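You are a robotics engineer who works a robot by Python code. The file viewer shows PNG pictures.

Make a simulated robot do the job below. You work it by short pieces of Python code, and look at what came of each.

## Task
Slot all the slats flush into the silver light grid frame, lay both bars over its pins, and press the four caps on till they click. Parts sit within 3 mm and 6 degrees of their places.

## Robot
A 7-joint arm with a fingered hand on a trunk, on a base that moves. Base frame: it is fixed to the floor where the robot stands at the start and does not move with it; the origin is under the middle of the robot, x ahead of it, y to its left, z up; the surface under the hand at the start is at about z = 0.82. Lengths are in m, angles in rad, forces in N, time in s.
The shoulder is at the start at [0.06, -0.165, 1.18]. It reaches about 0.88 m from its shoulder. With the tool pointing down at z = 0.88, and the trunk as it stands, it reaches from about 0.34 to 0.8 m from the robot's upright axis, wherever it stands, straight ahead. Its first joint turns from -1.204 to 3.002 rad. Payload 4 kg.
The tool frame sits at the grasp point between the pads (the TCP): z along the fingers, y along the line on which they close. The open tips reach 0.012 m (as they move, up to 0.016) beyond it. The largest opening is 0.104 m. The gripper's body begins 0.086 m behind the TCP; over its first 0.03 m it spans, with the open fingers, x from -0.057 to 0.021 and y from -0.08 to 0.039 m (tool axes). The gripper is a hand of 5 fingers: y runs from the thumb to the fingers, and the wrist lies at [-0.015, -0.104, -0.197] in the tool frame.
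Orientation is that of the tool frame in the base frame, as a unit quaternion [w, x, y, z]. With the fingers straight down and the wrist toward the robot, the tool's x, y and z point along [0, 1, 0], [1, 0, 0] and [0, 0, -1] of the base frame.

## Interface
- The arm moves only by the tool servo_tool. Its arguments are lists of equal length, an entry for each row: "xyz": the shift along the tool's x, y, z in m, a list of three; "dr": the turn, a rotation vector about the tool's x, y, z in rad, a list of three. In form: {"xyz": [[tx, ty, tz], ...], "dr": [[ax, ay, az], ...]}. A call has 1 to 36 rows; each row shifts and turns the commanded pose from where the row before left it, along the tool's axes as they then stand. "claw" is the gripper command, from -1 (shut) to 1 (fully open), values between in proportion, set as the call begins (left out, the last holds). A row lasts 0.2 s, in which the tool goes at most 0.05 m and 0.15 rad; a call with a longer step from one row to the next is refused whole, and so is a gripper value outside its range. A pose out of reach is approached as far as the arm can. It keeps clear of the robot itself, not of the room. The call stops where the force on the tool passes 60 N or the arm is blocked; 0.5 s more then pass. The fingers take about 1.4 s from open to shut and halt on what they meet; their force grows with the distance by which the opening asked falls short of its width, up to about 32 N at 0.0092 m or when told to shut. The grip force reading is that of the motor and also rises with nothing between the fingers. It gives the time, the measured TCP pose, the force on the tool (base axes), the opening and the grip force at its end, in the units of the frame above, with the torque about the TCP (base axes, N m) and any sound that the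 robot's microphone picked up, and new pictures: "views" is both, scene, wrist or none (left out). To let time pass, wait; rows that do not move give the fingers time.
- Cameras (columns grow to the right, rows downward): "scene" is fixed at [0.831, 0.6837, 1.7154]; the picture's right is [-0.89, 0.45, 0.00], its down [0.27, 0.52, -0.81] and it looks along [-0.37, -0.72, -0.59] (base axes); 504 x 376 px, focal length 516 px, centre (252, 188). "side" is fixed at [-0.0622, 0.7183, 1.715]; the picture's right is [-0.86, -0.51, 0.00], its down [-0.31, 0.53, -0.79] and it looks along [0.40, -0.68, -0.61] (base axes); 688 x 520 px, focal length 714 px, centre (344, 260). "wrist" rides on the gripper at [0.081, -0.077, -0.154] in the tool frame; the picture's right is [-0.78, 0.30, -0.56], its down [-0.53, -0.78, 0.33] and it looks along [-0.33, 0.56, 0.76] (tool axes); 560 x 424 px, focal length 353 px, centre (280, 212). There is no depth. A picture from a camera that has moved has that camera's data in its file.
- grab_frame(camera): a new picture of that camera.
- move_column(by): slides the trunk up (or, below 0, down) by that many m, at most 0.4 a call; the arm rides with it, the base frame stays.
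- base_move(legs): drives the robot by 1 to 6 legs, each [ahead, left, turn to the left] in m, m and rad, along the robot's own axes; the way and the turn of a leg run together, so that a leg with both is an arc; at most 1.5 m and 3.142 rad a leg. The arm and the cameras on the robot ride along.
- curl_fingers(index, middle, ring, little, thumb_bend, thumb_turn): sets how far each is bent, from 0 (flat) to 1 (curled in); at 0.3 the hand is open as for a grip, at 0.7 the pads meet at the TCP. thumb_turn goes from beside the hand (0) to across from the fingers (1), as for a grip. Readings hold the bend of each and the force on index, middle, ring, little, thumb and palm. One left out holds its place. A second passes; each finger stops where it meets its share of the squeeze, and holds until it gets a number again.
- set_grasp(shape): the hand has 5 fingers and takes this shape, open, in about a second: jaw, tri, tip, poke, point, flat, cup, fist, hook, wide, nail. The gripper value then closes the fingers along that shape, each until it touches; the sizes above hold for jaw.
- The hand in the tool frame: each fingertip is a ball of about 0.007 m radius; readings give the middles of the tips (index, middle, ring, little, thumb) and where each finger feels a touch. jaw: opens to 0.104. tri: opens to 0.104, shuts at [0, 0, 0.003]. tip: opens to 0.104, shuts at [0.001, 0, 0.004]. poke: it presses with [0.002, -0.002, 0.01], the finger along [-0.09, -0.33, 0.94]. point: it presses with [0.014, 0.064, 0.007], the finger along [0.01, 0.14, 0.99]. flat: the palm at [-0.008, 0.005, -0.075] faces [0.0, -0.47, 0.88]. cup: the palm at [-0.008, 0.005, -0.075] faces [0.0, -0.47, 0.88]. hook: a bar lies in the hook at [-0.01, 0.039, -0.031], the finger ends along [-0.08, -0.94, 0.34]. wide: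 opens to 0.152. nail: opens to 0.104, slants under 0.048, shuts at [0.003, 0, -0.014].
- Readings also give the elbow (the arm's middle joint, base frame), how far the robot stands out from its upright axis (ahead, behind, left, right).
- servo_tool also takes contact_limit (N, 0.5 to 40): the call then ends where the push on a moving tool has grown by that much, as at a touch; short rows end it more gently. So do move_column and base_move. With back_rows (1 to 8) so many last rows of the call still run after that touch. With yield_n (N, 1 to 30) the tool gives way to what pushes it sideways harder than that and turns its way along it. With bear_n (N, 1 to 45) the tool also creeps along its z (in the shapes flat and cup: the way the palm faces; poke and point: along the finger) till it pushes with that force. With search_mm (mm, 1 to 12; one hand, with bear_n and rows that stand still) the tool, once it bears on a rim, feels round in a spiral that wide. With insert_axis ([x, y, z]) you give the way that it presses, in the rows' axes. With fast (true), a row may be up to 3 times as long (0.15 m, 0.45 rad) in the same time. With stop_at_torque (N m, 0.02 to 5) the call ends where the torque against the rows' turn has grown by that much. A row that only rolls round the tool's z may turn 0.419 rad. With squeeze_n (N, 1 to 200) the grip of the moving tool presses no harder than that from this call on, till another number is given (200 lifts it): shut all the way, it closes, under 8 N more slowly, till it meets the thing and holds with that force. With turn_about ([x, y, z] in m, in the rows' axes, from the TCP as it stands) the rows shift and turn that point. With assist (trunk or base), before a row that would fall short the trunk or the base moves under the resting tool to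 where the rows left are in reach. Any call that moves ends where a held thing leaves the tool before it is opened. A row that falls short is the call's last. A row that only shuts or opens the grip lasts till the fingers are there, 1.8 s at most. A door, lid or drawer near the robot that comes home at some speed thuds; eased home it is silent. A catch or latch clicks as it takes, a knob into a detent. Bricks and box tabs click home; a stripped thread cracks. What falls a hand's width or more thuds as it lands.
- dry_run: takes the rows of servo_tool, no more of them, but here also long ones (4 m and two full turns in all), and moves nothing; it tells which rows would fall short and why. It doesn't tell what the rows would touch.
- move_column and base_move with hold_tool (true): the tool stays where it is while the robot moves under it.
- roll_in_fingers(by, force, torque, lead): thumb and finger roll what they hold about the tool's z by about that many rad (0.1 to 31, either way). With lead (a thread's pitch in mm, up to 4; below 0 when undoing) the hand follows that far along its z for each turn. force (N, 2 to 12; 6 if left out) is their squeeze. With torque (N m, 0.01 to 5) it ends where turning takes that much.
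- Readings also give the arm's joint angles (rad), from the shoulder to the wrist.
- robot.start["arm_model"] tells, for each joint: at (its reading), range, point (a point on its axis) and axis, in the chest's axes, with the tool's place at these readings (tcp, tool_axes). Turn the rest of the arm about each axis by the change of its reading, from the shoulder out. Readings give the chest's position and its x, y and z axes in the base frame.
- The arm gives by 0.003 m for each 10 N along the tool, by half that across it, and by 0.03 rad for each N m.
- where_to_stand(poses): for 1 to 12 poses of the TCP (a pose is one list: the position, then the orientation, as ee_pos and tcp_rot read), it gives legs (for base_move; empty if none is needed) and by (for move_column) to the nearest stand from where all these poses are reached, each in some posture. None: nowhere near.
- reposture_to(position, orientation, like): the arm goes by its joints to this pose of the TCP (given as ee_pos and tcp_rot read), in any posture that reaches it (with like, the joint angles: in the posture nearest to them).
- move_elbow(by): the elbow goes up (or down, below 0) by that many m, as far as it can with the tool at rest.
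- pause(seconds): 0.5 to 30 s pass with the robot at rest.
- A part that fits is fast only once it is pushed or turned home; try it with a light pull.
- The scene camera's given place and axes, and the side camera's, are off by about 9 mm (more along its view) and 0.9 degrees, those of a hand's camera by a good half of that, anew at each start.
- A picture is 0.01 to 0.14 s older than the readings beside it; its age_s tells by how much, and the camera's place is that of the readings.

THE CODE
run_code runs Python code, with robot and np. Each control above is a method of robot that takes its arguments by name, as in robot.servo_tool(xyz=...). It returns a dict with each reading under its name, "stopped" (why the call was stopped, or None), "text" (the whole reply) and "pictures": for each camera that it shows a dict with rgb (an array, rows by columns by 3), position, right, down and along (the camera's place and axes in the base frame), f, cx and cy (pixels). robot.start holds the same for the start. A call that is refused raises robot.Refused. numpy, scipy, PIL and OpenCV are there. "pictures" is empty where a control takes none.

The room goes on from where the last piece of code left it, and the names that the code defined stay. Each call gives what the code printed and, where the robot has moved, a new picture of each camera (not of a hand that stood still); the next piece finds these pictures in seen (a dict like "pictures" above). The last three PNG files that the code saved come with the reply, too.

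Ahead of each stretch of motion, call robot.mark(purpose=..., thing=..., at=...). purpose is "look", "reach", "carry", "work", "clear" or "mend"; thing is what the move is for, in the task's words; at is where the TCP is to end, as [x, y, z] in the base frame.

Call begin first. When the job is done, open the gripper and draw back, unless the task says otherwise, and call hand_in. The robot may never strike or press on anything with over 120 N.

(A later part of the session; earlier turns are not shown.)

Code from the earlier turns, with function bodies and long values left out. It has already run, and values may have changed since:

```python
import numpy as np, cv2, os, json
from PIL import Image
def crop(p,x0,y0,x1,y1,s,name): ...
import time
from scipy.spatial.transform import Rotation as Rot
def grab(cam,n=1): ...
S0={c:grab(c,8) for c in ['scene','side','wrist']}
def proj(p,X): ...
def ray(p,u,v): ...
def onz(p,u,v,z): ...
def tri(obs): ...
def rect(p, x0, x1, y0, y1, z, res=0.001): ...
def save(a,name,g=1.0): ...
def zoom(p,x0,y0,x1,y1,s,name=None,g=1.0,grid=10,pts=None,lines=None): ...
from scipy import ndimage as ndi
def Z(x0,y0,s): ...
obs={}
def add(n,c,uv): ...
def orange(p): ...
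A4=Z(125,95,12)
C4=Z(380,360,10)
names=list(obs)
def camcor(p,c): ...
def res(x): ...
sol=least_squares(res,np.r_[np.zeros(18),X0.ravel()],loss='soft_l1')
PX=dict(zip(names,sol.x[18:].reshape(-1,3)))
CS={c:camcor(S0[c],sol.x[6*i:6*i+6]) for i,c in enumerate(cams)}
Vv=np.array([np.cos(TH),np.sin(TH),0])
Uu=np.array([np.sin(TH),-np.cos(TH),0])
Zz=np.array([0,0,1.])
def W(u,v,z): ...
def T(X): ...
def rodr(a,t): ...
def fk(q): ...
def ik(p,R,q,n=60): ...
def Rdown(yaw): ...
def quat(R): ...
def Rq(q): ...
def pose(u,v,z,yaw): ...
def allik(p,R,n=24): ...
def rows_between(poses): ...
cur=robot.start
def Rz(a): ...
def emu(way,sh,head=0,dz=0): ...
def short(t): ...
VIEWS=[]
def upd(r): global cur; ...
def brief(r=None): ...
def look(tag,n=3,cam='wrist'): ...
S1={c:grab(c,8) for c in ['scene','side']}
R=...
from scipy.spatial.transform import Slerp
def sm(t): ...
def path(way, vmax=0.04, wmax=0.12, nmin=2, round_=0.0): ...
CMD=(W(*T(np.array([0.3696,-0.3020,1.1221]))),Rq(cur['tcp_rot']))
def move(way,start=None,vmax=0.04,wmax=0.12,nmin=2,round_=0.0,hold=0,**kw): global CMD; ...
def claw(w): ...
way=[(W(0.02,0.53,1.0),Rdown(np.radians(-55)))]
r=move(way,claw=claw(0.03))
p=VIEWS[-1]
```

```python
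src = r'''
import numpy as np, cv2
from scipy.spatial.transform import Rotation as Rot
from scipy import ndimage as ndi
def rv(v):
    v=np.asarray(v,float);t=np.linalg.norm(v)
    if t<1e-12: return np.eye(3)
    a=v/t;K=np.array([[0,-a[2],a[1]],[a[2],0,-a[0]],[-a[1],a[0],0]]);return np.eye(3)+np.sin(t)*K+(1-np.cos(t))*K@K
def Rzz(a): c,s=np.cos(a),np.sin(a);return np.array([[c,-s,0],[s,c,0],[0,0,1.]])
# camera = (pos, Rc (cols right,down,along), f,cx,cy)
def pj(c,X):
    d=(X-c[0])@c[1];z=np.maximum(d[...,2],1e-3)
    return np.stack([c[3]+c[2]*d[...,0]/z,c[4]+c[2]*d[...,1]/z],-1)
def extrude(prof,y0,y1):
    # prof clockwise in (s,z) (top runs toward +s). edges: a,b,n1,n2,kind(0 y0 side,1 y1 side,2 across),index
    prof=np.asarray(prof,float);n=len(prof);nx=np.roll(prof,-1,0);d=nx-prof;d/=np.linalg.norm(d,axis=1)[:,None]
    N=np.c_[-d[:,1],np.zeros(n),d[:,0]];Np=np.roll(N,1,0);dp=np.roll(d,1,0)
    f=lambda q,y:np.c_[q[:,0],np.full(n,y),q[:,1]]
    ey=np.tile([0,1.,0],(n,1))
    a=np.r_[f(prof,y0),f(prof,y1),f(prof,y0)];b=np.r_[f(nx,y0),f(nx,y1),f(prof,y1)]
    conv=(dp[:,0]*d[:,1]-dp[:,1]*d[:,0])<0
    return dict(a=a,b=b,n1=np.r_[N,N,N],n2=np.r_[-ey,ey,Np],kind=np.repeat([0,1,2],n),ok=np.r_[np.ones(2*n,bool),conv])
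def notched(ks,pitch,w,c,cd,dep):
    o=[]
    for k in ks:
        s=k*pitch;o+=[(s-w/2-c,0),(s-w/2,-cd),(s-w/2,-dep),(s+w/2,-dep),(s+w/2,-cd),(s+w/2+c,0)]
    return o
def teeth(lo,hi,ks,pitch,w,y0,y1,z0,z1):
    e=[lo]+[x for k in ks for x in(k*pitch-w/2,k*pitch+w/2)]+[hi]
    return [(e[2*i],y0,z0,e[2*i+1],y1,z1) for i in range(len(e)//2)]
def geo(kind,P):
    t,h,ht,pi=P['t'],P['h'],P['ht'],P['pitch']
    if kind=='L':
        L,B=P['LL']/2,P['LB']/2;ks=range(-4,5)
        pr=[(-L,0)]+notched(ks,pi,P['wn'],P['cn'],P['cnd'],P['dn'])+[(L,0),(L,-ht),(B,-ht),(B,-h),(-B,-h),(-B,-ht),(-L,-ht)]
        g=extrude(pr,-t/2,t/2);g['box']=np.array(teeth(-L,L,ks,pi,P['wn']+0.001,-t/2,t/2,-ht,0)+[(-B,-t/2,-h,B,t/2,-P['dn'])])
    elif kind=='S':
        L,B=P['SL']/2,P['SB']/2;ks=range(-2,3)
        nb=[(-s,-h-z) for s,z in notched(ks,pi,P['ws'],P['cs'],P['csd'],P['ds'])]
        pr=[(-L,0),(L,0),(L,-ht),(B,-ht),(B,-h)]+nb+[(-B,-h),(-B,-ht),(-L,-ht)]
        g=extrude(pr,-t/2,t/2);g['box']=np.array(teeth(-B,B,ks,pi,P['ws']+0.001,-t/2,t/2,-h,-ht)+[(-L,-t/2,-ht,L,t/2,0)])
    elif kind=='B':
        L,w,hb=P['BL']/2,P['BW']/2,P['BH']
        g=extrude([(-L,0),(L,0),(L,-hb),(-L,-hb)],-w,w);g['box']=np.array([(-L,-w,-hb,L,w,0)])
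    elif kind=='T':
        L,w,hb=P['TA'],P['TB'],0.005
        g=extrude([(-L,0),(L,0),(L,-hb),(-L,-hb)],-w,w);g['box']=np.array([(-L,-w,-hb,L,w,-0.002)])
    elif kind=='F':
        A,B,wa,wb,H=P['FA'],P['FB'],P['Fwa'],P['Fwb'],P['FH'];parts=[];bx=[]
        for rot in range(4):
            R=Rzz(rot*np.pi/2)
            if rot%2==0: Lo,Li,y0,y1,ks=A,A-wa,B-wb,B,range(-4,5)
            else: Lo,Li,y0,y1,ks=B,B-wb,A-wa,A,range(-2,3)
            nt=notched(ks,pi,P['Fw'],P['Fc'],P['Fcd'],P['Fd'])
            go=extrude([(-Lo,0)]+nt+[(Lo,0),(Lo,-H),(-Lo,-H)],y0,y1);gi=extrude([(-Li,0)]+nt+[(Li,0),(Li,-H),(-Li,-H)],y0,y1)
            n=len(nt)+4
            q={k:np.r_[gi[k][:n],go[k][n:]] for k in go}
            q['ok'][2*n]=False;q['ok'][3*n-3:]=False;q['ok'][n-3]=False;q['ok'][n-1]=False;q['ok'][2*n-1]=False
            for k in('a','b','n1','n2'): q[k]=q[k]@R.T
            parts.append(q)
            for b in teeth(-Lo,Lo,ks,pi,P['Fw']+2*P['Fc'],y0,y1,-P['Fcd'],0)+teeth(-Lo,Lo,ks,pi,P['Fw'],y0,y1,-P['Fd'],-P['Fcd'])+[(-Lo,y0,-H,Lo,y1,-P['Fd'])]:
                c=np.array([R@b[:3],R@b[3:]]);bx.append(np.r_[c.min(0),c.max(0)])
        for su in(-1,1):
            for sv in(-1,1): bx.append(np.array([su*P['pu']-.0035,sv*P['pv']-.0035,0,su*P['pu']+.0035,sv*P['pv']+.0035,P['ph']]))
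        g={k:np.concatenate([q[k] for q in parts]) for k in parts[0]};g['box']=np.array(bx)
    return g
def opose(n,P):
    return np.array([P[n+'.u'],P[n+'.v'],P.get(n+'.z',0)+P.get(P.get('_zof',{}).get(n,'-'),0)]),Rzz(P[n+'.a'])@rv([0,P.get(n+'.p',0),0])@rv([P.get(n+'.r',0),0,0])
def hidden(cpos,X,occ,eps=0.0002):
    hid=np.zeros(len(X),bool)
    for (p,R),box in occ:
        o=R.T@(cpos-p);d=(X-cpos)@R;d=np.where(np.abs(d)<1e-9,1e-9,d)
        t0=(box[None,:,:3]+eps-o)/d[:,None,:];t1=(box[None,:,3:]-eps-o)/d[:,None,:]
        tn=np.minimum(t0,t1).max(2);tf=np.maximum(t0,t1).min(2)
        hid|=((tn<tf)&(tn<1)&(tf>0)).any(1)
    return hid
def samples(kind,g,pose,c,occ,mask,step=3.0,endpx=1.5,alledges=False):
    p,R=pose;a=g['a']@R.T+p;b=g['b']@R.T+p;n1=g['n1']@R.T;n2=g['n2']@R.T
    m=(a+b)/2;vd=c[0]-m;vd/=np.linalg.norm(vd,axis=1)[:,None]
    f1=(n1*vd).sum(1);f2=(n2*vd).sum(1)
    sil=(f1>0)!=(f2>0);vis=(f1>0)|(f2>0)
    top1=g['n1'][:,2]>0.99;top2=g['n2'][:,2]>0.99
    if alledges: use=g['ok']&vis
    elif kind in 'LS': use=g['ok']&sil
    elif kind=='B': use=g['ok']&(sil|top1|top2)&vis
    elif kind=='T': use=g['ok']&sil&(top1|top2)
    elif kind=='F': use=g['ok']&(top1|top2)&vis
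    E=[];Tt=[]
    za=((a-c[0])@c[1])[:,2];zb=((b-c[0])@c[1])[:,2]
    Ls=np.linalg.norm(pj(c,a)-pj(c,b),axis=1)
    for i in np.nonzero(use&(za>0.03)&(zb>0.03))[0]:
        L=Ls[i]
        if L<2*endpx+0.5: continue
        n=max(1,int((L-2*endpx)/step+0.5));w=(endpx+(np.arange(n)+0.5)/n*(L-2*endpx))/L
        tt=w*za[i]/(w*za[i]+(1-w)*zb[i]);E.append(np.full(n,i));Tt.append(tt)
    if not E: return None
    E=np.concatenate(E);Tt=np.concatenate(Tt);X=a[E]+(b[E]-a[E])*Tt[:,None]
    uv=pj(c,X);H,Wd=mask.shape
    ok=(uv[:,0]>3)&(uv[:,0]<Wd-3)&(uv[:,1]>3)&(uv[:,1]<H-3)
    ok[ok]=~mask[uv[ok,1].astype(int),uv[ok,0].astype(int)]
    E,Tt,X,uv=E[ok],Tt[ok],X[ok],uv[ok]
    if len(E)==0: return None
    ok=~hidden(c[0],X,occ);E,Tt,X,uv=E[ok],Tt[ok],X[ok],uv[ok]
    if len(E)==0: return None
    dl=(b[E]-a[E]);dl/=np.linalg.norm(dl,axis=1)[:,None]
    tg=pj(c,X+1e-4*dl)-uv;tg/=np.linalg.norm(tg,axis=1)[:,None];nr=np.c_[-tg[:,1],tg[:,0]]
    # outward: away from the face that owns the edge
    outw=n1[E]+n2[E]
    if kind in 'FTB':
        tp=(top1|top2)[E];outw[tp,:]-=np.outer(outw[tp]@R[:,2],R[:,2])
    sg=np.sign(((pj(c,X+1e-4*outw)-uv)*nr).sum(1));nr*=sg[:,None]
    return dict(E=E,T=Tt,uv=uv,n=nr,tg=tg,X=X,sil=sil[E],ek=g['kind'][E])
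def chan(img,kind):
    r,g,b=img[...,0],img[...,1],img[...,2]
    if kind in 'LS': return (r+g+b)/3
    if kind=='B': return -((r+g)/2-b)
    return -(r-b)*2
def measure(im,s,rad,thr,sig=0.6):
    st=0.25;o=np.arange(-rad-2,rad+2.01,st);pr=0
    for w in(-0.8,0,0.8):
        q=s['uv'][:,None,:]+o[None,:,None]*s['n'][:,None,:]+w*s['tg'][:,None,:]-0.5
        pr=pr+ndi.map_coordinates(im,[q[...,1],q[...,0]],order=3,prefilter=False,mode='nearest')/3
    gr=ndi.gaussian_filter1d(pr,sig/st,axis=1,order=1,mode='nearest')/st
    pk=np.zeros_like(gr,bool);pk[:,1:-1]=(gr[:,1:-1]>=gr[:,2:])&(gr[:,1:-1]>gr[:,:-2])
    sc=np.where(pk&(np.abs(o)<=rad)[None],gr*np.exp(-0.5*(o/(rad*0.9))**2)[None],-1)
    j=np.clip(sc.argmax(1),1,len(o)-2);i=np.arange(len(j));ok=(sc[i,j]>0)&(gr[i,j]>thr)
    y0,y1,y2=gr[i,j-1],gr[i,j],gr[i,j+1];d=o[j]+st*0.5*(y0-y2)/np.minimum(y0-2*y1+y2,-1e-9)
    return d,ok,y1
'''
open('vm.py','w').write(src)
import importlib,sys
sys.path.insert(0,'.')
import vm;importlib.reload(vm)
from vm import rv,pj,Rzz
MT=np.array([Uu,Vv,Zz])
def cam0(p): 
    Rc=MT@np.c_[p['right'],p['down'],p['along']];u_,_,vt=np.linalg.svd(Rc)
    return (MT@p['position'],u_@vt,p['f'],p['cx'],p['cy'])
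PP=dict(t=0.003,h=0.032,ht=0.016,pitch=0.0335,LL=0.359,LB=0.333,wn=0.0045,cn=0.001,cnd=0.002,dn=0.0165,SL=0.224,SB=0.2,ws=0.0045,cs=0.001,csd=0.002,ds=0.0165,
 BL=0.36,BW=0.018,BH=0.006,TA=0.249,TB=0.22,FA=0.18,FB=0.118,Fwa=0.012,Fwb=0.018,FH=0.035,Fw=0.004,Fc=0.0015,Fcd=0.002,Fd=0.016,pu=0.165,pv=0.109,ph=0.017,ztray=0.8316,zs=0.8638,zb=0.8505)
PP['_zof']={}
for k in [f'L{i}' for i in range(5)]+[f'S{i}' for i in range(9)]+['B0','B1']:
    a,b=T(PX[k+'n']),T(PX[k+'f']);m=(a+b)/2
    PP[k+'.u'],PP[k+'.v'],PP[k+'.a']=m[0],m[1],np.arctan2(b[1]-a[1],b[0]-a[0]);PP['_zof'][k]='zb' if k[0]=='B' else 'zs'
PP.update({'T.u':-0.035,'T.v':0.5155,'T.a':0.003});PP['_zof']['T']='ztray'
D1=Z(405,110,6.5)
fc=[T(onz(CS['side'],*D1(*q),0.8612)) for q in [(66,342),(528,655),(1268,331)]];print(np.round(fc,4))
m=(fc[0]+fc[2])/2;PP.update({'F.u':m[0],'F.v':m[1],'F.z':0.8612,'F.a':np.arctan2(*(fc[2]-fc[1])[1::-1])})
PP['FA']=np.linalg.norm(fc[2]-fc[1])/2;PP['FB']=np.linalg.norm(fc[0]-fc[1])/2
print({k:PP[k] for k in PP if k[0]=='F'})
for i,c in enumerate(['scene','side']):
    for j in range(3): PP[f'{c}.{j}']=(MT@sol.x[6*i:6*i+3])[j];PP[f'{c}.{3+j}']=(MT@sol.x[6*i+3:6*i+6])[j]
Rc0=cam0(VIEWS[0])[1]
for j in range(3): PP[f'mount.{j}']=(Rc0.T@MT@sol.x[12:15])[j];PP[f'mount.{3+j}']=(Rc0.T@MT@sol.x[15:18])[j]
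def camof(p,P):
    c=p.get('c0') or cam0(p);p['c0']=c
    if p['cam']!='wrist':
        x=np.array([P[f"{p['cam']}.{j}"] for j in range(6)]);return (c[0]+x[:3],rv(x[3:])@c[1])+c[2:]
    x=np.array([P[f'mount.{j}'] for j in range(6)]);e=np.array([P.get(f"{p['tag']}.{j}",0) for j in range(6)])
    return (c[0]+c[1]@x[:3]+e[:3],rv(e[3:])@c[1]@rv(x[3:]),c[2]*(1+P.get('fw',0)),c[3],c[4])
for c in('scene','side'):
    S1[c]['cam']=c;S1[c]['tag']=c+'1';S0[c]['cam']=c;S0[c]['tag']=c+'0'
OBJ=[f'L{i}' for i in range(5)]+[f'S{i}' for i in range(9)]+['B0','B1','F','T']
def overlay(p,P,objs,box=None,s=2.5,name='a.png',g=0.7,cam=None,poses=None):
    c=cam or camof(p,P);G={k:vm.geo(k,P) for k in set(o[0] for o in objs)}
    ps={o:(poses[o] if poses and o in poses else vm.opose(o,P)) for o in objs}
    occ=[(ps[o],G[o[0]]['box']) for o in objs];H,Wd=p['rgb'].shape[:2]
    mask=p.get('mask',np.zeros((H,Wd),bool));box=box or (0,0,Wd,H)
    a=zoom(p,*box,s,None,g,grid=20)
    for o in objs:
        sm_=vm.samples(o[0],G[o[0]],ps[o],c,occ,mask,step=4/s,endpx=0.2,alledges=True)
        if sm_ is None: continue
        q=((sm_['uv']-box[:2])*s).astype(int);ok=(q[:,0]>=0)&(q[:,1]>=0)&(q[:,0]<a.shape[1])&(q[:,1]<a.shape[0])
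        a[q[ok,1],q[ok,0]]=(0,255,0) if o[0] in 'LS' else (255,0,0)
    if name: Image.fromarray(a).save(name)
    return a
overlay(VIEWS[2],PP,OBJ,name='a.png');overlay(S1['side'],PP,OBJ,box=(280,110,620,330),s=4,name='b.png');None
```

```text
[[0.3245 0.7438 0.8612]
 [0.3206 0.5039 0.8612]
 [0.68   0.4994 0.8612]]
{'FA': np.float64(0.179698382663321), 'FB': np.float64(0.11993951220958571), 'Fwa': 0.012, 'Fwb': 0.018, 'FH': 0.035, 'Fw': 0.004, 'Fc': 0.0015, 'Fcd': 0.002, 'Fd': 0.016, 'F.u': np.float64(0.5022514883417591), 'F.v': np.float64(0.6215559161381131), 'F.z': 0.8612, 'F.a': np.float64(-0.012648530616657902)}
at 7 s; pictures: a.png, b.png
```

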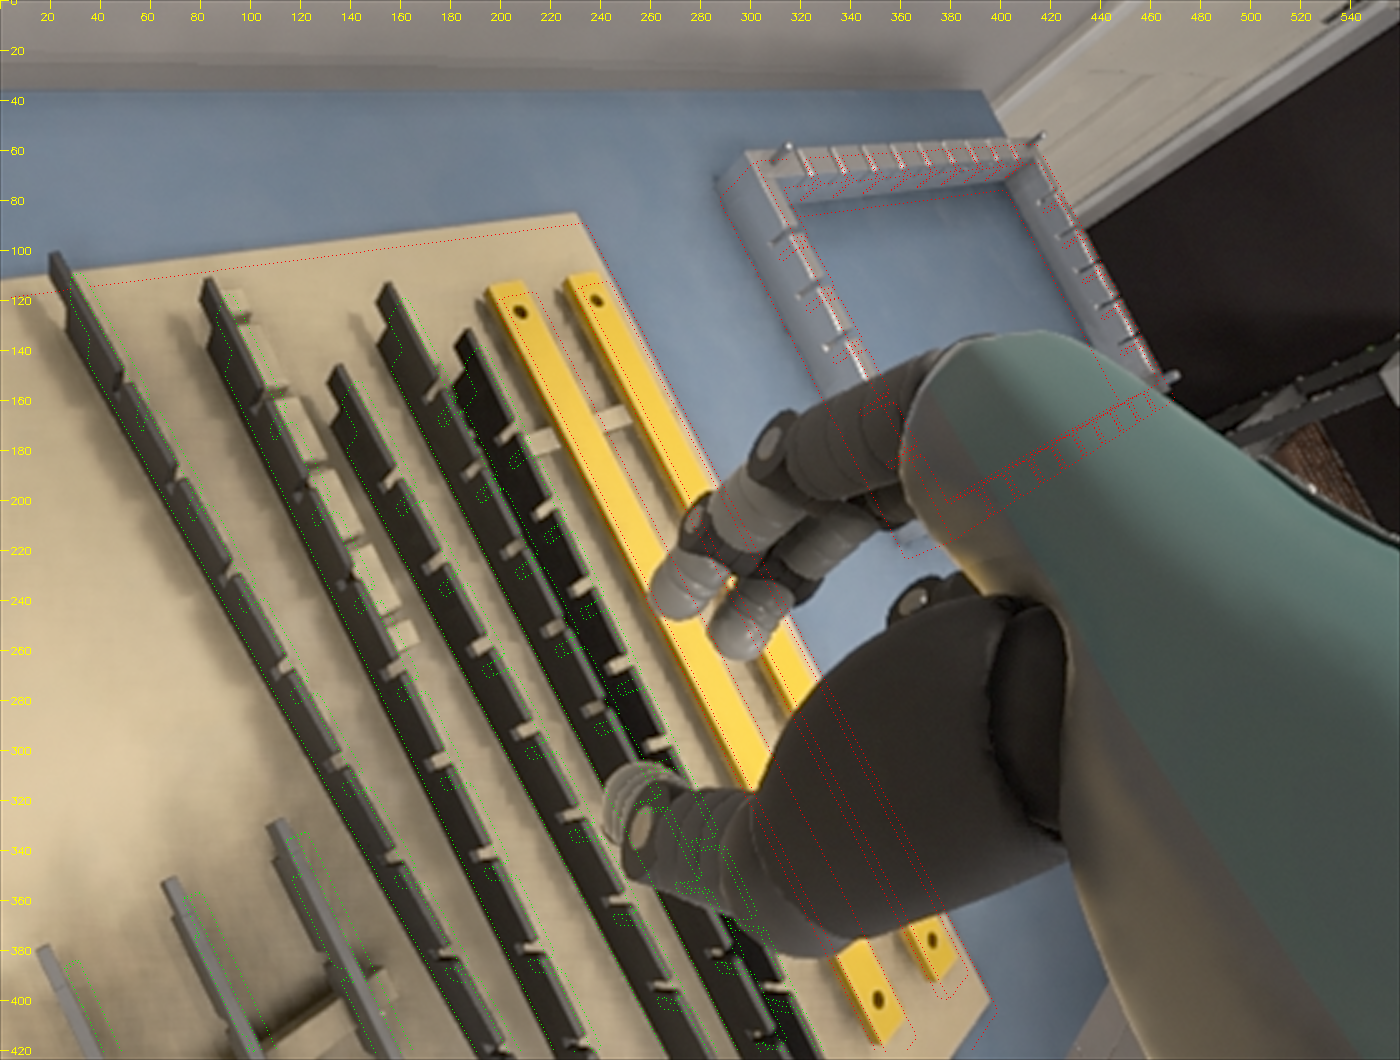

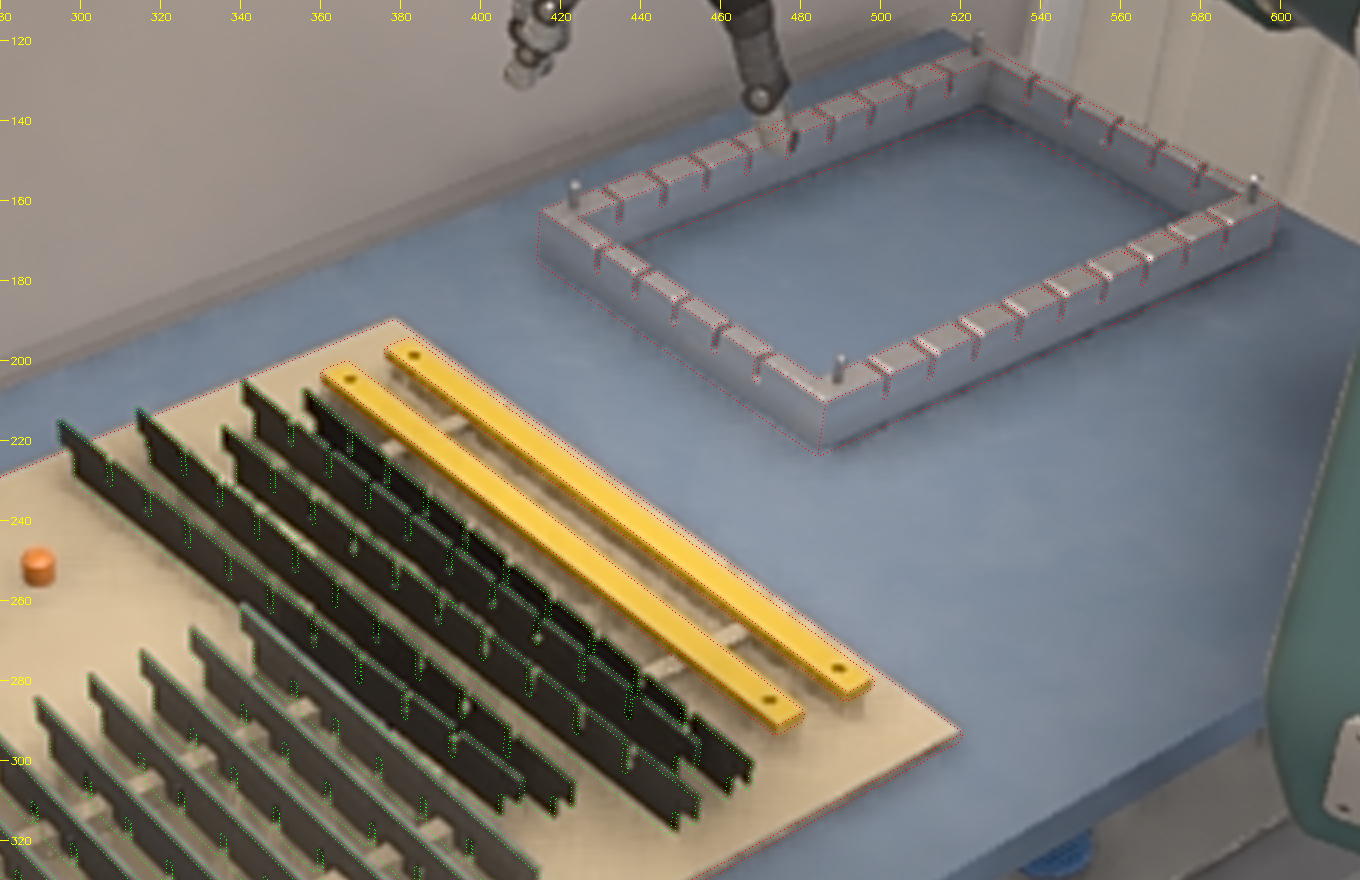

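```python
# nominal mount (camera in tool frame), refined from readings
def update_nominal():
    global NOMP,NOMR
    ws=[p for p in VIEWS if p['cam']=='wrist']
    Rs=[Rq(p['reading']['tcp_rot']).T@np.c_[p['right'],p['down'],p['along']] for p in ws]
    NOMR=Rot.from_matrix(Rs).mean().as_matrix();NOMP=np.array([0.081,-0.077,-0.154])
update_nominal()
def toolcam(P):
    x=np.array([P[f'mount.{j}'] for j in range(6)]);return (NOMP+NOMR@x[:3],NOMR@rv(x[3:]),353.0*(1+P.get('fw',0)),280.,212.)
def toolof(p,P):
    c=camof(p,P);tc=toolcam(P);R=c[1]@tc[1].T;return c[0]-R@tc[0],R
def handmask(rd,P):
    m=np.zeros((424,560),np.uint8);tc=toolcam(P);ft=pj(tc,np.array(rd['fingertips']))
    cv2.fillPoly(m,[np.array([(356,175),(362,148),(378,132),(400,128),(425,129),(452,141),(502,175),(560,208),(560,424),(450,424),(422,345),(398,250),(352,215)])],1)
    cv2.fillPoly(m,[np.array([(293,320),(300,292),(318,266),(352,243),(352,225),(400,225),(432,342),(385,368),(338,388),(300,385),(285,360)])],1)
    def ln(a,b,r): cv2.line(m,tuple(int(x) for x in a),tuple(int(x) for x in b),1,2*r)
    th=ft[4];k=(th[0]+5,th[1]+22);ln(th,th,20);ln(th,k,19);ln(k,(320,345),28)
    for i in range(4):
        if rd['bend'][i]>0.85: continue
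        f=ft[i];base=np.array([365,168.])+i*np.array([6,14.]);mid=0.55*f+0.45*base+[-5,-9]
        ln(f,f,17);ln(f,mid,19);ln(mid,base,25)
    return m>0
def prep(p):
    if 'ch' not in p:
        p['ch']={k:ndi.spline_filter(vm.chan(p['rgb'],k).astype(np.float64),3) for k in 'LBF'};p['ch']['S']=p['ch']['L'];p['ch']['T']=p['ch']['F']
    if 'mask' not in p: p['mask']=handmask(p['reading'],PP) if p['cam']=='wrist' else np.zeros(p['rgb'].shape[:2],bool)
THR=dict(L=4,S=4,B=8,F=5,T=8)
SIG=dict(L=0.3,S=0.3,B=0.5,F=0.6,T=0.7)
def collect(p,P,objs,rad,step=3.0,fit=None,posef=None):
    prep(p);c=camof(p,P);G={k:vm.geo(k,P) for k in set(o[0] for o in objs)}
    pf=posef or (lambda o,p,P:vm.opose(o,P))
    ps={o:pf(o,p,P) for o in objs};occ=[(ps[o],G[o[0]]['box']) for o in objs];out=[]
    for o in (fit or objs):
        s=vm.samples(o[0],G[o[0]],ps[o],c,occ,p['mask'],step=step)
        if s is None: continue
        d,ok,st=vm.measure(p['ch'][o[0]],s,rad,THR[o[0]])
        if o[0] in 'LS' and ok.any(): ok&=st>0.3*np.percentile(st[ok],70)
        if o[0]=='F': ok&=s['ek']!=2
        if ok.sum()<2: continue
        q={k:v[ok] for k,v in s.items()};q['m']=q['uv']+q['n']*d[ok,None];q['o']=o;q['p']=p;q['st']=st[ok];out.append(q)
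    return out
def eres(ms,P,posef=None):
    G={};C={};r=[];pf=posef or (lambda o,p,P:vm.opose(o,P))
    for q in ms:
        k=q['o'][0];p=q['p']
        if k not in G: G[k]=geoc(k,P)
        if id(p) not in C: C[id(p)]=camof(p,P)
        g=G[k];pos,R=pf(q['o'],p,P);X=(g['a'][q['E']]*(1-q['T'][:,None])+g['b'][q['E']]*q['T'][:,None])@R.T+pos
        r.append((((pj(C[id(p)],X)-q['m'])*q['n']).sum(1)+P.get(f"bias.{p['cam']}.{'L' if k=='S' else k}",0))/SIG[k])
    return np.concatenate(r) if r else np.zeros(0)
DIMS=[k for k in PP if '.' not in k and k[0] not in '_z']
_gc={}
def geoc(k,P):
    key=(k,)+tuple(P[d] for d in DIMS)
    if key not in _gc:
        if len(_gc)>3000: _gc.clear()
        _gc[key]=vm.geo(k,P)
    return _gc[key]
def gn(P,free,resf,iters=3,c=2.0,verbose=False):
    # free: name->(prior mean, sigma); resf(P)->(robust residuals, plain residuals)
    P=dict(P);ks=list(free);mu=np.array([free[k][0] for k in ks]);sg=np.array([free[k][1] for k in ks])
    for it in range(iters):
        r0,nrob=resf(P);J=np.zeros((len(r0),len(ks)))
        for j,k in enumerate(ks):
            Q=dict(P);Q[k]=P.get(k,0)+1e-6;J[:,j]=(resf(Q)[0]-r0)/1e-6
        x=np.array([P.get(k,0) for k in ks]);dx=np.zeros(len(ks))
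        for irls in range(12):
            r=r0+J@dx;w=np.ones(len(r));w[:nrob]=1/(1+(r[:nrob]/c)**2)
            H=(J*w[:,None]).T@J+np.diag(1/sg**2);dx=np.linalg.solve(H,-(J.T@(w*r0))-(x-mu)/sg**2)
        for j,k in enumerate(ks): P[k]=float(x[j]+dx[j])
    sd=dict(zip(ks,np.sqrt(np.diag(np.linalg.inv(H)))))
    return P,sd,r
def hole(o,sgn): return lambda P:(lambda q:q[0]+q[1]@[sgn*P['pu'],0,0])(vm.opose(o,P))
def pin(su,sv,zf=1.0): return lambda P:(lambda q:q[0]+q[1]@[su*P['pu'],sv*P['pv'],P['ph']*zf])(vm.opose('F',P))
def cap(i): return lambda P:np.array([P[f'C{i}.u'],P[f'C{i}.v'],P['zc']])
def send(o,sgn): return lambda P:(lambda q:q[0]+q[1]@[sgn*P['LL' if o[0]=='L' else 'SL']/2,0,0])(vm.opose(o,P))
for i in range(4): PP[f'C{i}.u'],PP[f'C{i}.v'],_=T(PX[f'C{i}'])
PP['zc']=0.8402
def blob(p,uv,r=4,dark=True):
    u,v=uv;a=p['rgb'][...,:2].mean(2);x0,y0=int(u)-r-1,int(v)-r-1;w=a[y0:y0+2*r+3,x0:x0+2*r+3]
    yy,xx=np.mgrid[y0:y0+2*r+3,x0:x0+2*r+3]+0.5;m=np.hypot(xx-u,yy-v)<=r
    ww=np.clip(np.percentile(w[m],80)*0.92-w,0,None)*m;return np.array([(ww*xx).sum(),(ww*yy).sum()])/ww.sum()
V0,V1,V2=VIEWS[:3]
PTS=[]
for i in range(4):
    for c,p in(('scene',S0['scene']),('side',S0['side']),('wrist',V0)): PTS.append((p,cap(i),obs[f'C{i}'][c],0.5 if c!='wrist' else 0.3))
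oo=orange(V1);print(oo)
for i,q in zip([1,2,3],sorted(oo[-3:],key=lambda a:a[1])): PTS.append((V1,cap(i),q[:2],0.3))
for o in('B0','B1'):
    for e,sg in(('f',1),('n',-1)):
        for c in('scene','side'): PTS.append((S0[c],hole(o,sg),obs[o+e][c],0.3))
for p,o,sg,uv in[(V1,'B0',1,(268.8,227.8)),(V1,'B1',1,(284.6,250.5)),(V1,'B0',-1,(55.5,417)),(V2,'B0',1,(208.1,124.7)),(V2,'B1',1,(238.7,120.2)),(V2,'B0',-1,(351.4,399.9)),(V2,'B1',-1,(373,376.2))]:
    b=blob(p,uv,5 if uv[0]<100 else 4);PTS.append((p,hole(o,sg),b,0.15))
for p,su,sv,uv in[(S1['side'],-1,1,D1(122,298)),(S1['side'],-1,-1,D1(554,581)),(S1['side'],1,-1,D1(1226,289)),(S1['side'],1,1,D1(779,52)),(V2,-1,1,(315.6,58.2)),(V2,1,1,(417.6,54.0)),(V2,1,-1,(470.6,149.9)),(V0,-1,1,C4(587,380)),(S1['scene'],1,-1,A4(1059,124)),(S1['scene'],-1,1,A4(136,757))]:
    PTS.append((p,pin(su,sv),uv,0.5))
INIT=[(V2,send(f'L{i}',1),uv,1.0) for i,uv in enumerate([(22.5,101),(84,111.5),(135.8,145.6),(155.3,113),(187.3,131.5)])]+[(V2,send(f'S{i}',1),uv,1.0) for i,uv in[(6,(17.5,379)),(7,(67.5,351.5)),(8,(110,328.5))]]
INIT+=[(S0[c] if c!='wrist' else V0,send(n[:2],1 if n[2]=='f' else -1),uv,0.5) for n in names if n[0] in 'LS' for c,uv in obs[n].items()]
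def pres(pts,P): 
    return np.concatenate([(pj(camof(p,P),f(P))-uv)/s for p,f,uv,s in pts]) if pts else np.zeros(0)
def viewfree(p,sp=0.001,sr=0.0015): return {f"{p['tag']}.{j}":(0,sp if j<3 else sr) for j in range(6)}
FREE={}
for c in('scene','side'): FREE.update({f'{c}.{j}':(0,0.007 if j<3 else 0.01) for j in range(6)})
FREE.update({f'mount.{j}':(0,0.004 if j<3 else 0.006) for j in range(6)})
for o in OBJ: FREE.update({o+'.u':(PP[o+'.u'],0.02),o+'.v':(PP[o+'.v'],0.02),o+'.a':(PP[o+'.a'],0.05)})
for k in['F.z','zs','zb','zc','ztray']+[f'C{i}.{a}' for i in range(4) for a in 'uv']: FREE[k]=(PP[k],0.02)
for k in['LL','SL','pu','pv','ph']: FREE[k]=(PP[k],0.005)
for p in VIEWS: FREE.update(viewfree(p))
P1,sd,r=gn(PP,FREE,lambda P:(lambda r:(r,len(r)))(pres(PTS+INIT,P)),2)
print(np.sqrt((r**2).mean()))
def show(P,sd,pre): print(', '.join(f"{k}={P[k]*1000:.2f}±{sd.get(k,0)*1000:.2f}" for k in P if k!='_zof' and any(k.startswith(a) for a in pre)))
show(P1,sd,['mount','start','after','way1','z','F.','pu','pv','ph','LL','SL'])
PP=P1
```

```text
[(np.float64(80.3092485549133), np.float64(9.783236994219653), 173), (np.float64(58.66589861751152), np.float64(80.10829493087557), 217), (np.float64(131.90251572327045), np.float64(92.97169811320755), 159), (np.float64(159.54166666666666), np.float64(118.92361111111111), 144)]
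0.5172777517001853
LL=359.39±1.35, SL=224.34±0.88, pu=164.76±0.60, pv=110.56±0.58, ph=16.94±4.86, ztray=831.60±20.00, zs=863.47±3.55, zb=848.83±3.62, F.u=507.07±2.50, F.v=629.19±2.03, F.z=860.30±6.08, F.a=-10.24±3.98, mount.0=2.68±2.06, mount.3=5.27±2.36, mount.1=0.47±1.51, mount.4=9.01±2.12, mount.2=4.37±2.46, mount.5=-2.33±2.59, zc=839.83±3.62, start.0=-0.39±0.82, start.1=0.49±0.82, start.2=0.35±0.80, start.3=0.84±1.33, start.4=-0.22±1.28, start.5=0.04±1.19, afterbase.0=0.06±0.85, afterbase.1=-0.36±0.84, afterbase.2=-0.25±0.73, afterbase.3=-0.51±1.32, afterbase.4=-0.43±1.31, afterbase.5=1.04±1.08, way1.0=0.22±0.96, way1.1=-0.44±0.97, way1.2=-0.22±0.75, way1.3=0.53±1.37, way1.4=-0.20±1.35, way1.5=-0.96±1.11
at 7 s; pictures: none, as the robot has not moved
```

```python
def tippts(P,lst):
    return np.concatenate([(pj(toolcam(P),np.array(t))-uv)/s for t,uv,s in lst]) if lst else np.zeros(0)
TIPS=[((0.009,0.0223,0.0037),(271.3,236.3),1.2),((-0.008,0.022,0.0041),(295,252.3),1.2),((0.0063,0.058,0.0023),(293.3,189.5),1.5)]
print(tippts(PP,TIPS))
for k,s in dict(t=0.0005,h=0.002,ht=0.002,pitch=0.001,LB=0.005,wn=0.001,dn=0.002,cn=0.001,SB=0.005,ws=0.001,ds=0.002,BL=0.005,BW=0.003,BH=0.002,TA=0.005,TB=0.005,FA=0.003,FB=0.003,Fwa=0.003,Fwb=0.003).items(): FREE[k]=(PP[k],s)
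for c in('wrist','scene','side'):
    for k in 'LBFT': FREE[f'bias.{c}.{k}']=(0,0.2)
FREE['fw']=(0,0.0003)
def bigfit(P,views,rads,FREE,objs=OBJ):
    for rad in rads:
        ms=[]
        for p in views: ms+=collect(p,P,objs,rad if p['cam']=='wrist' else min(rad,1.5),step=4 if p['cam']=='wrist' else 3)
        def rf(P):
            a=np.r_[eres(ms,P)*0.5,pres(PTS,P)];return np.r_[a,tippts(P,TIPS)],len(a)
        P,sd,r=gn(P,FREE,rf,1,c=1.0)
        print(rad,len(r),np.median(np.abs(r)))
    return P,sd,ms
t=time.time()
P2,sd,ms=bigfit(PP,[S1['scene'],S1['side']]+VIEWS,[2.5,2,1.5,1.2],FREE);print(time.time()-t)
show(P2,sd,['mount','start','after','way1','z','F','p','L','S','t','h','w','d','c','B','bias','fw'])
print(tippts(P2,TIPS))
overlay(V2,P2,OBJ,box=(0,40,480,424),s=3,name='a.png');None
```

```text
[-2.5171459   1.45450318 -3.19309516  1.45971222 -1.26673193  1.5941688 ]
2.5 5825 0.2134070922096205
2 6309 0.19009063254598252
1.5 6242 0.19097985228182335
1.2 6110 0.18481116254530505
13.577198028564453
t=2.82±0.13, h=28.35±0.19, ht=13.09±0.26, pitch=34.03±0.10, LL=359.62±1.14, LB=338.09±1.11, wn=4.66±0.14, cn=1.00±1.00, cnd=2.00±0.00, dn=15.37±0.28, SL=224.56±0.74, SB=203.33±0.70, ws=3.65±0.25, cs=1.00±0.00, csd=2.00±0.00, ds=15.46±0.70, BL=359.03±1.25, BW=18.77±0.37, BH=0.12±0.18, FA=183.11±0.83, FB=120.17±0.57, Fwa=13.05±0.88, Fwb=18.17±0.71, FH=35.00±0.00, Fw=4.00±0.00, Fc=1.50±0.00, Fcd=2.00±0.00, Fd=16.00±0.00, pu=164.67±0.49, pv=110.64±0.54, ph=16.44±0.50, ztray=829.69±1.72, zs=859.49±1.55, zb=846.96±1.59, L0.u=-5.94±0.80, L0.v=550.41±0.88, L0.a=1626.98±2.97, L1.u=22.69±0.80, L1.v=535.18±0.86, L1.a=1568.77±2.97, L2.u=56.30±0.80, L2.v=495.65±0.85, L2.a=1601.48±2.98, L3.u=84.45±0.83, L3.v=523.92±0.88, L3.a=1575.77±2.98, L4.u=101.58±0.84, L4.v=499.52±0.88, L4.a=1544.86±2.99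, S0.u=-260.55±1.10, S0.v=430.04±1.21, S0.a=1575.53±3.30, S1.u=-231.45±1.04, S1.v=430.15±1.15, S1.a=1575.78±3.30, S2.u=-202.31±0.99, S2.v=430.32±1.10, S2.a=1576.78±3.26, S3.u=-173.21±0.94, S3.v=430.50±1.06, S3.a=1577.14±3.24, S4.u=-144.16±0.90, S4.v=430.68±1.02, S4.a=1576.39±3.20, S5.u=-114.69±0.86, S5.v=430.80±0.98, S5.a=1578.36±3.22, S6.u=-86.18±0.83, S6.v=430.99±0.93, S6.a=1577.81±3.06, S7.u=-56.86±0.81, S7.v=431.09±0.90, S7.a=1577.35±3.08, S8.u=-27.62±0.80, S8.v=431.19±0.87, S8.a=1579.16±3.17, B0.u=143.83±0.91, B0.v=522.89±0.93, B0.a=1575.76±2.99, B1.u=186.17±0.98, B1.v=521.11±0.99, B1.a=1575.11±3.02, F.u=509.78±1.98, F.v=630.42±1.77, F.z=858.37±1.74, F.a=-8.40±3.42, mount.0=0.52±0.48, mount.3=4.69±1.93, mount.1=1.43±0.55, mount.4=11.46±1.45, mount.2=6.32±1.46, mount.5=-3.80±2.37, zc=837.02±1.65, start.0=-0.65±0.70, start.1=0.60±0.75, start.2=0.40±0.62, start.3=0.17±1.16, start.4=-0.81±1.05, start.5=-0.69±0.92, afterbase.0=-0.24±0.73, afterbase.1=-0.50±0.77, afterbase.2=-0.56±0.63, afterbase.3=0.04±1.15, afterbase.4=-1.56±1.05, afterbase.5=1.42±0.90, way1.0=0.73±0.79, way1.1=-0.46±0.85, way1.2=0.22±0.66, way1.3=2.23±1.10, way1.4=-0.33±1.16, way1.5=-0.41±0.91, bias.wrist.L=95.51±60.39, bias.wrist.B=-157.44±145.28, bias.wrist.F=91.54±147.87, bias.wrist.T=79.98±163.55, bias.scene.L=-306.10±37.52, bias.scene.B=30.83±73.23, bias.scene.F=151.69±125.35, bias.scene.T=133.52±148.34, bias.side.L=-501.60±41.51, bias.side.B=199.80±86.73, bias.side.F=41.95±122.60, bias.side.T=-120.73±146.32, fw=-0.02±0.29
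[-0.03067513  0.02812352 -0.63859759  0.22174466  0.66517063  0.29100541]
at 7 s; pictures: a.png
```

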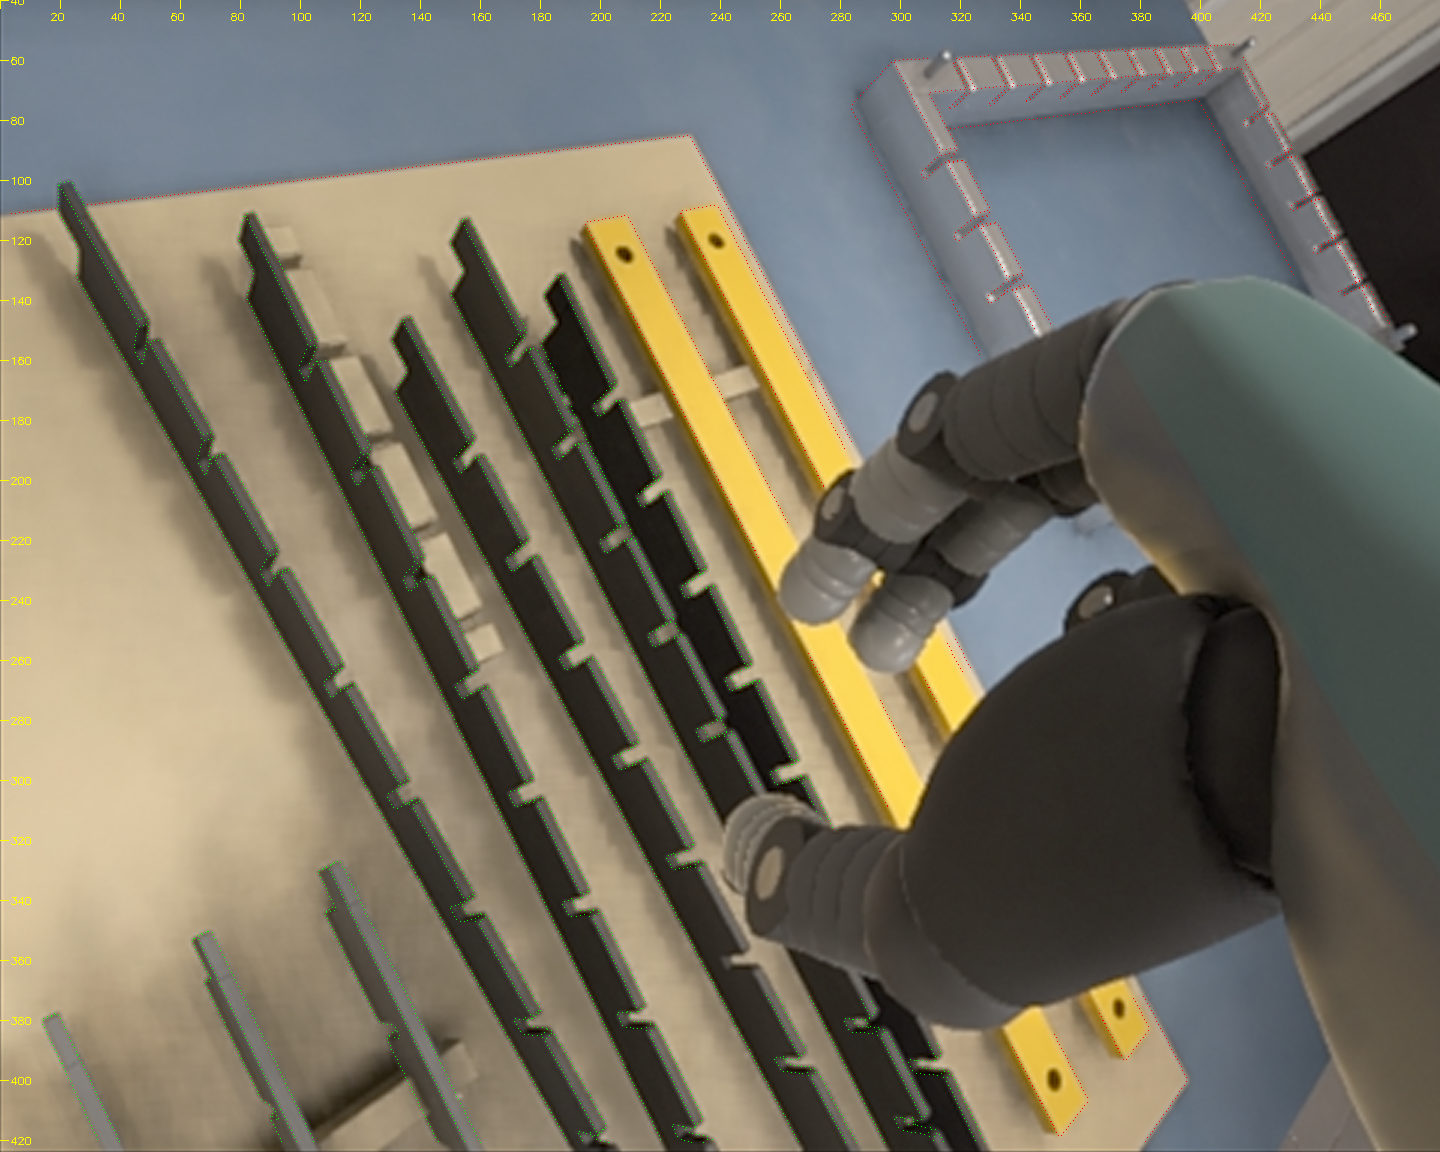

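```python
PP=P2;PP['BH']=0.005;FREE.pop('BH')
s_=open('vm.py').read().replace("elif kind=='B': use=g['ok']&(sil|top1|top2)&vis","elif kind=='B': use=g['ok']&(top1|top2)&vis");open('vm.py','w').write(s_);importlib.reload(vm)
def RT(yaw): return MT@Rdown(yaw)
def Rgrip(a):
    # tool x along the part's direction a (angle in table frame), z down
    x=np.array([np.cos(a),np.sin(a),0]);z=np.array([0,0,-1.]);return np.c_[x,np.cross(z,x),z]
CMD=(MT@CMD[0],MT@CMD[1])   # from here on poses are in the table frame
def tpose(r=None):
    r=r or cur;return MT@np.array(r['ee_pos']),MT@Rq(r['tcp_rot'])
def mark(purpose,thing,p): robot.mark(purpose=purpose,thing=thing,at=[round(float(a),4) for a in MT.T@p])
def dpose(a,b): return np.round((a[0]-b[0])*1000,2),np.round(Rot.from_matrix(a[1]@b[1].T).as_rotvec()*1000,1)
print('vis-cmd',dpose(toolof(V2,PP),CMD),'read-cmd',dpose(tpose(),CMD))
pos,R=vm.opose('L0',PP);g=pos+R@[0.017,0,0]
mark('reach','first long slat',g)
r=move([(g+[0,0,0.045],Rgrip(PP['L0.a']))],start=toolof(V2,PP),claw=claw(0.012));print(r['text'])
V3=look('hovL0');FREE.update(viewfree(V3));print('cam-cmd',dpose(toolof(V3,PP),CMD),'read-cmd',dpose(tpose(),CMD))
SS={c:grab(c,4) for c in('scene','side')}
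overlay(V3,PP,OBJ,name='a.png')
zoom(SS['side'],290,100,420,260,7,'b.png',0.6);None
```

```text
Traceback (most recent call last):
  File "code19", line 3, in <module>
    s_=open('vm.py').read().replace("elif kind=='B': use=g['ok']&(sil|top1|top2)&vis","elif kind=='B': use=g['ok']&(top1|top2)&vis");open('vm.py','w').write(s_);importlib.reload(vm)
                                                                                                                                                                 ~~~~~~~~~~~~~~~~^^^^
ImportError: module vm not in sys.modules
at 7 s; pictures: none, as the robot has not moved
```

```python
import types
def loadvm():
    global vm
    vm=types.ModuleType('vm');exec(open('vm.py').read(),vm.__dict__)
loadvm()
def RT(yaw): return MT@Rdown(yaw)
def Rgrip(a):
    # tool x along the part's direction a (angle in table frame), z down
    x=np.array([np.cos(a),np.sin(a),0]);z=np.array([0,0,-1.]);return np.c_[x,np.cross(z,x),z]
CMD=(MT@CMD[0],MT@CMD[1])   # from here on poses are in the table frame
def tpose(r=None):
    r=r or cur;return MT@np.array(r['ee_pos']),MT@Rq(r['tcp_rot'])
def mark(purpose,thing,p): robot.mark(purpose=purpose,thing=thing,at=[round(float(a),4) for a in MT.T@p])
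def dpose(a,b): return np.round((a[0]-b[0])*1000,2),np.round(Rot.from_matrix(a[1]@b[1].T).as_rotvec()*1000,1)
print('vis-cmd',dpose(toolof(V2,PP),CMD),'read-cmd',dpose(tpose(),CMD))
pos,R=vm.opose('L0',PP);g=pos+R@[0.017,0,0]
mark('reach','first long slat',g)
r=move([(g+[0,0,0.045],Rgrip(PP['L0.a']))],start=toolof(V2,PP),claw=claw(0.012));print(r['text'])
V3=look('hovL0');FREE.update(viewfree(V3));print('cam-cmd',dpose(toolof(V3,PP),CMD),'read-cmd',dpose(tpose(),CMD))
SS={c:grab(c,4) for c in('scene','side')}
overlay(V3,PP,OBJ,name='a.png')
zoom(SS['side'],290,100,420,260,7,'b.png',0.6);None
```

```text
vis-cmd (array([ 0.15, -1.12, -0.3 ]), array([-0.2, -2.5,  2.9])) read-cmd (array([-2.39, -2.31, -0.5 ]), array([-1.7, -1. ,  3.4]))
t 8.8 uvz [-0.0088  0.5662  0.9053] yaw -86.91 F [-0.7, 0.1, 0.0] Tq [-0.01, 0.02, 0.0] w 0.0099 gf 0.1 stop None {}
time: 8.8
ee_pos: [0.5224, -0.2186, 0.9053]
tcp_rot: [0.0, 0.984, -0.178, -0.001]
force: [-0.7, 0.1, 0.0]
wrist_torque: [-0.01, 0.02, 0.0]
grip_width: 0.0099
grip_force: 0.1
shape: tri
bend: [0.64, 0.65, 0.95, 0.96, 0.66, 1.0]
finger forces: [0.0, 0.1, 0.0, 0.0, 0.0, 0.0]
fingertips: [[0.0078, 0.0119, 0.0044], [-0.0095, 0.0123, 0.0039], [-0.0252, -0.0072, -0.0545], [-0.0371, -0.0083, -0.062], [0.0001, -0.0148, 0.0033]]
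joint angles: [1.632, 0.017, -2.004, 0.922, -1.485, 1.873, -0.374]
elbow: [0.3194, -0.3309, 1.1944]
joints allow a turn about the tool's z of: [0.698, -2.443]
trunk travel left (down, up): [-0.675, 0.235]
robot x, y, heading: [-0.0795, -0.1756, -0.004]
stands out: [0.682, 0.24, 0.24, 0.24]
chest position: [-0.0744, -0.1776, 1.1806]
chest axes: [[1.0, -0.0041, -0.0035], [0.0041, 1.0, 0.0009], [0.0035, -0.0009, 1.0]]
cam-cmd (array([ 0.6 , -2.82, -0.49]), array([-2.1, -1.8, -4.2])) read-cmd (array([-1.93, -1.16,  0.81]), array([-1.9, -0.5, -2.2]))
at 9 s; pictures: scene, wrist, side, a.png, b.png
```

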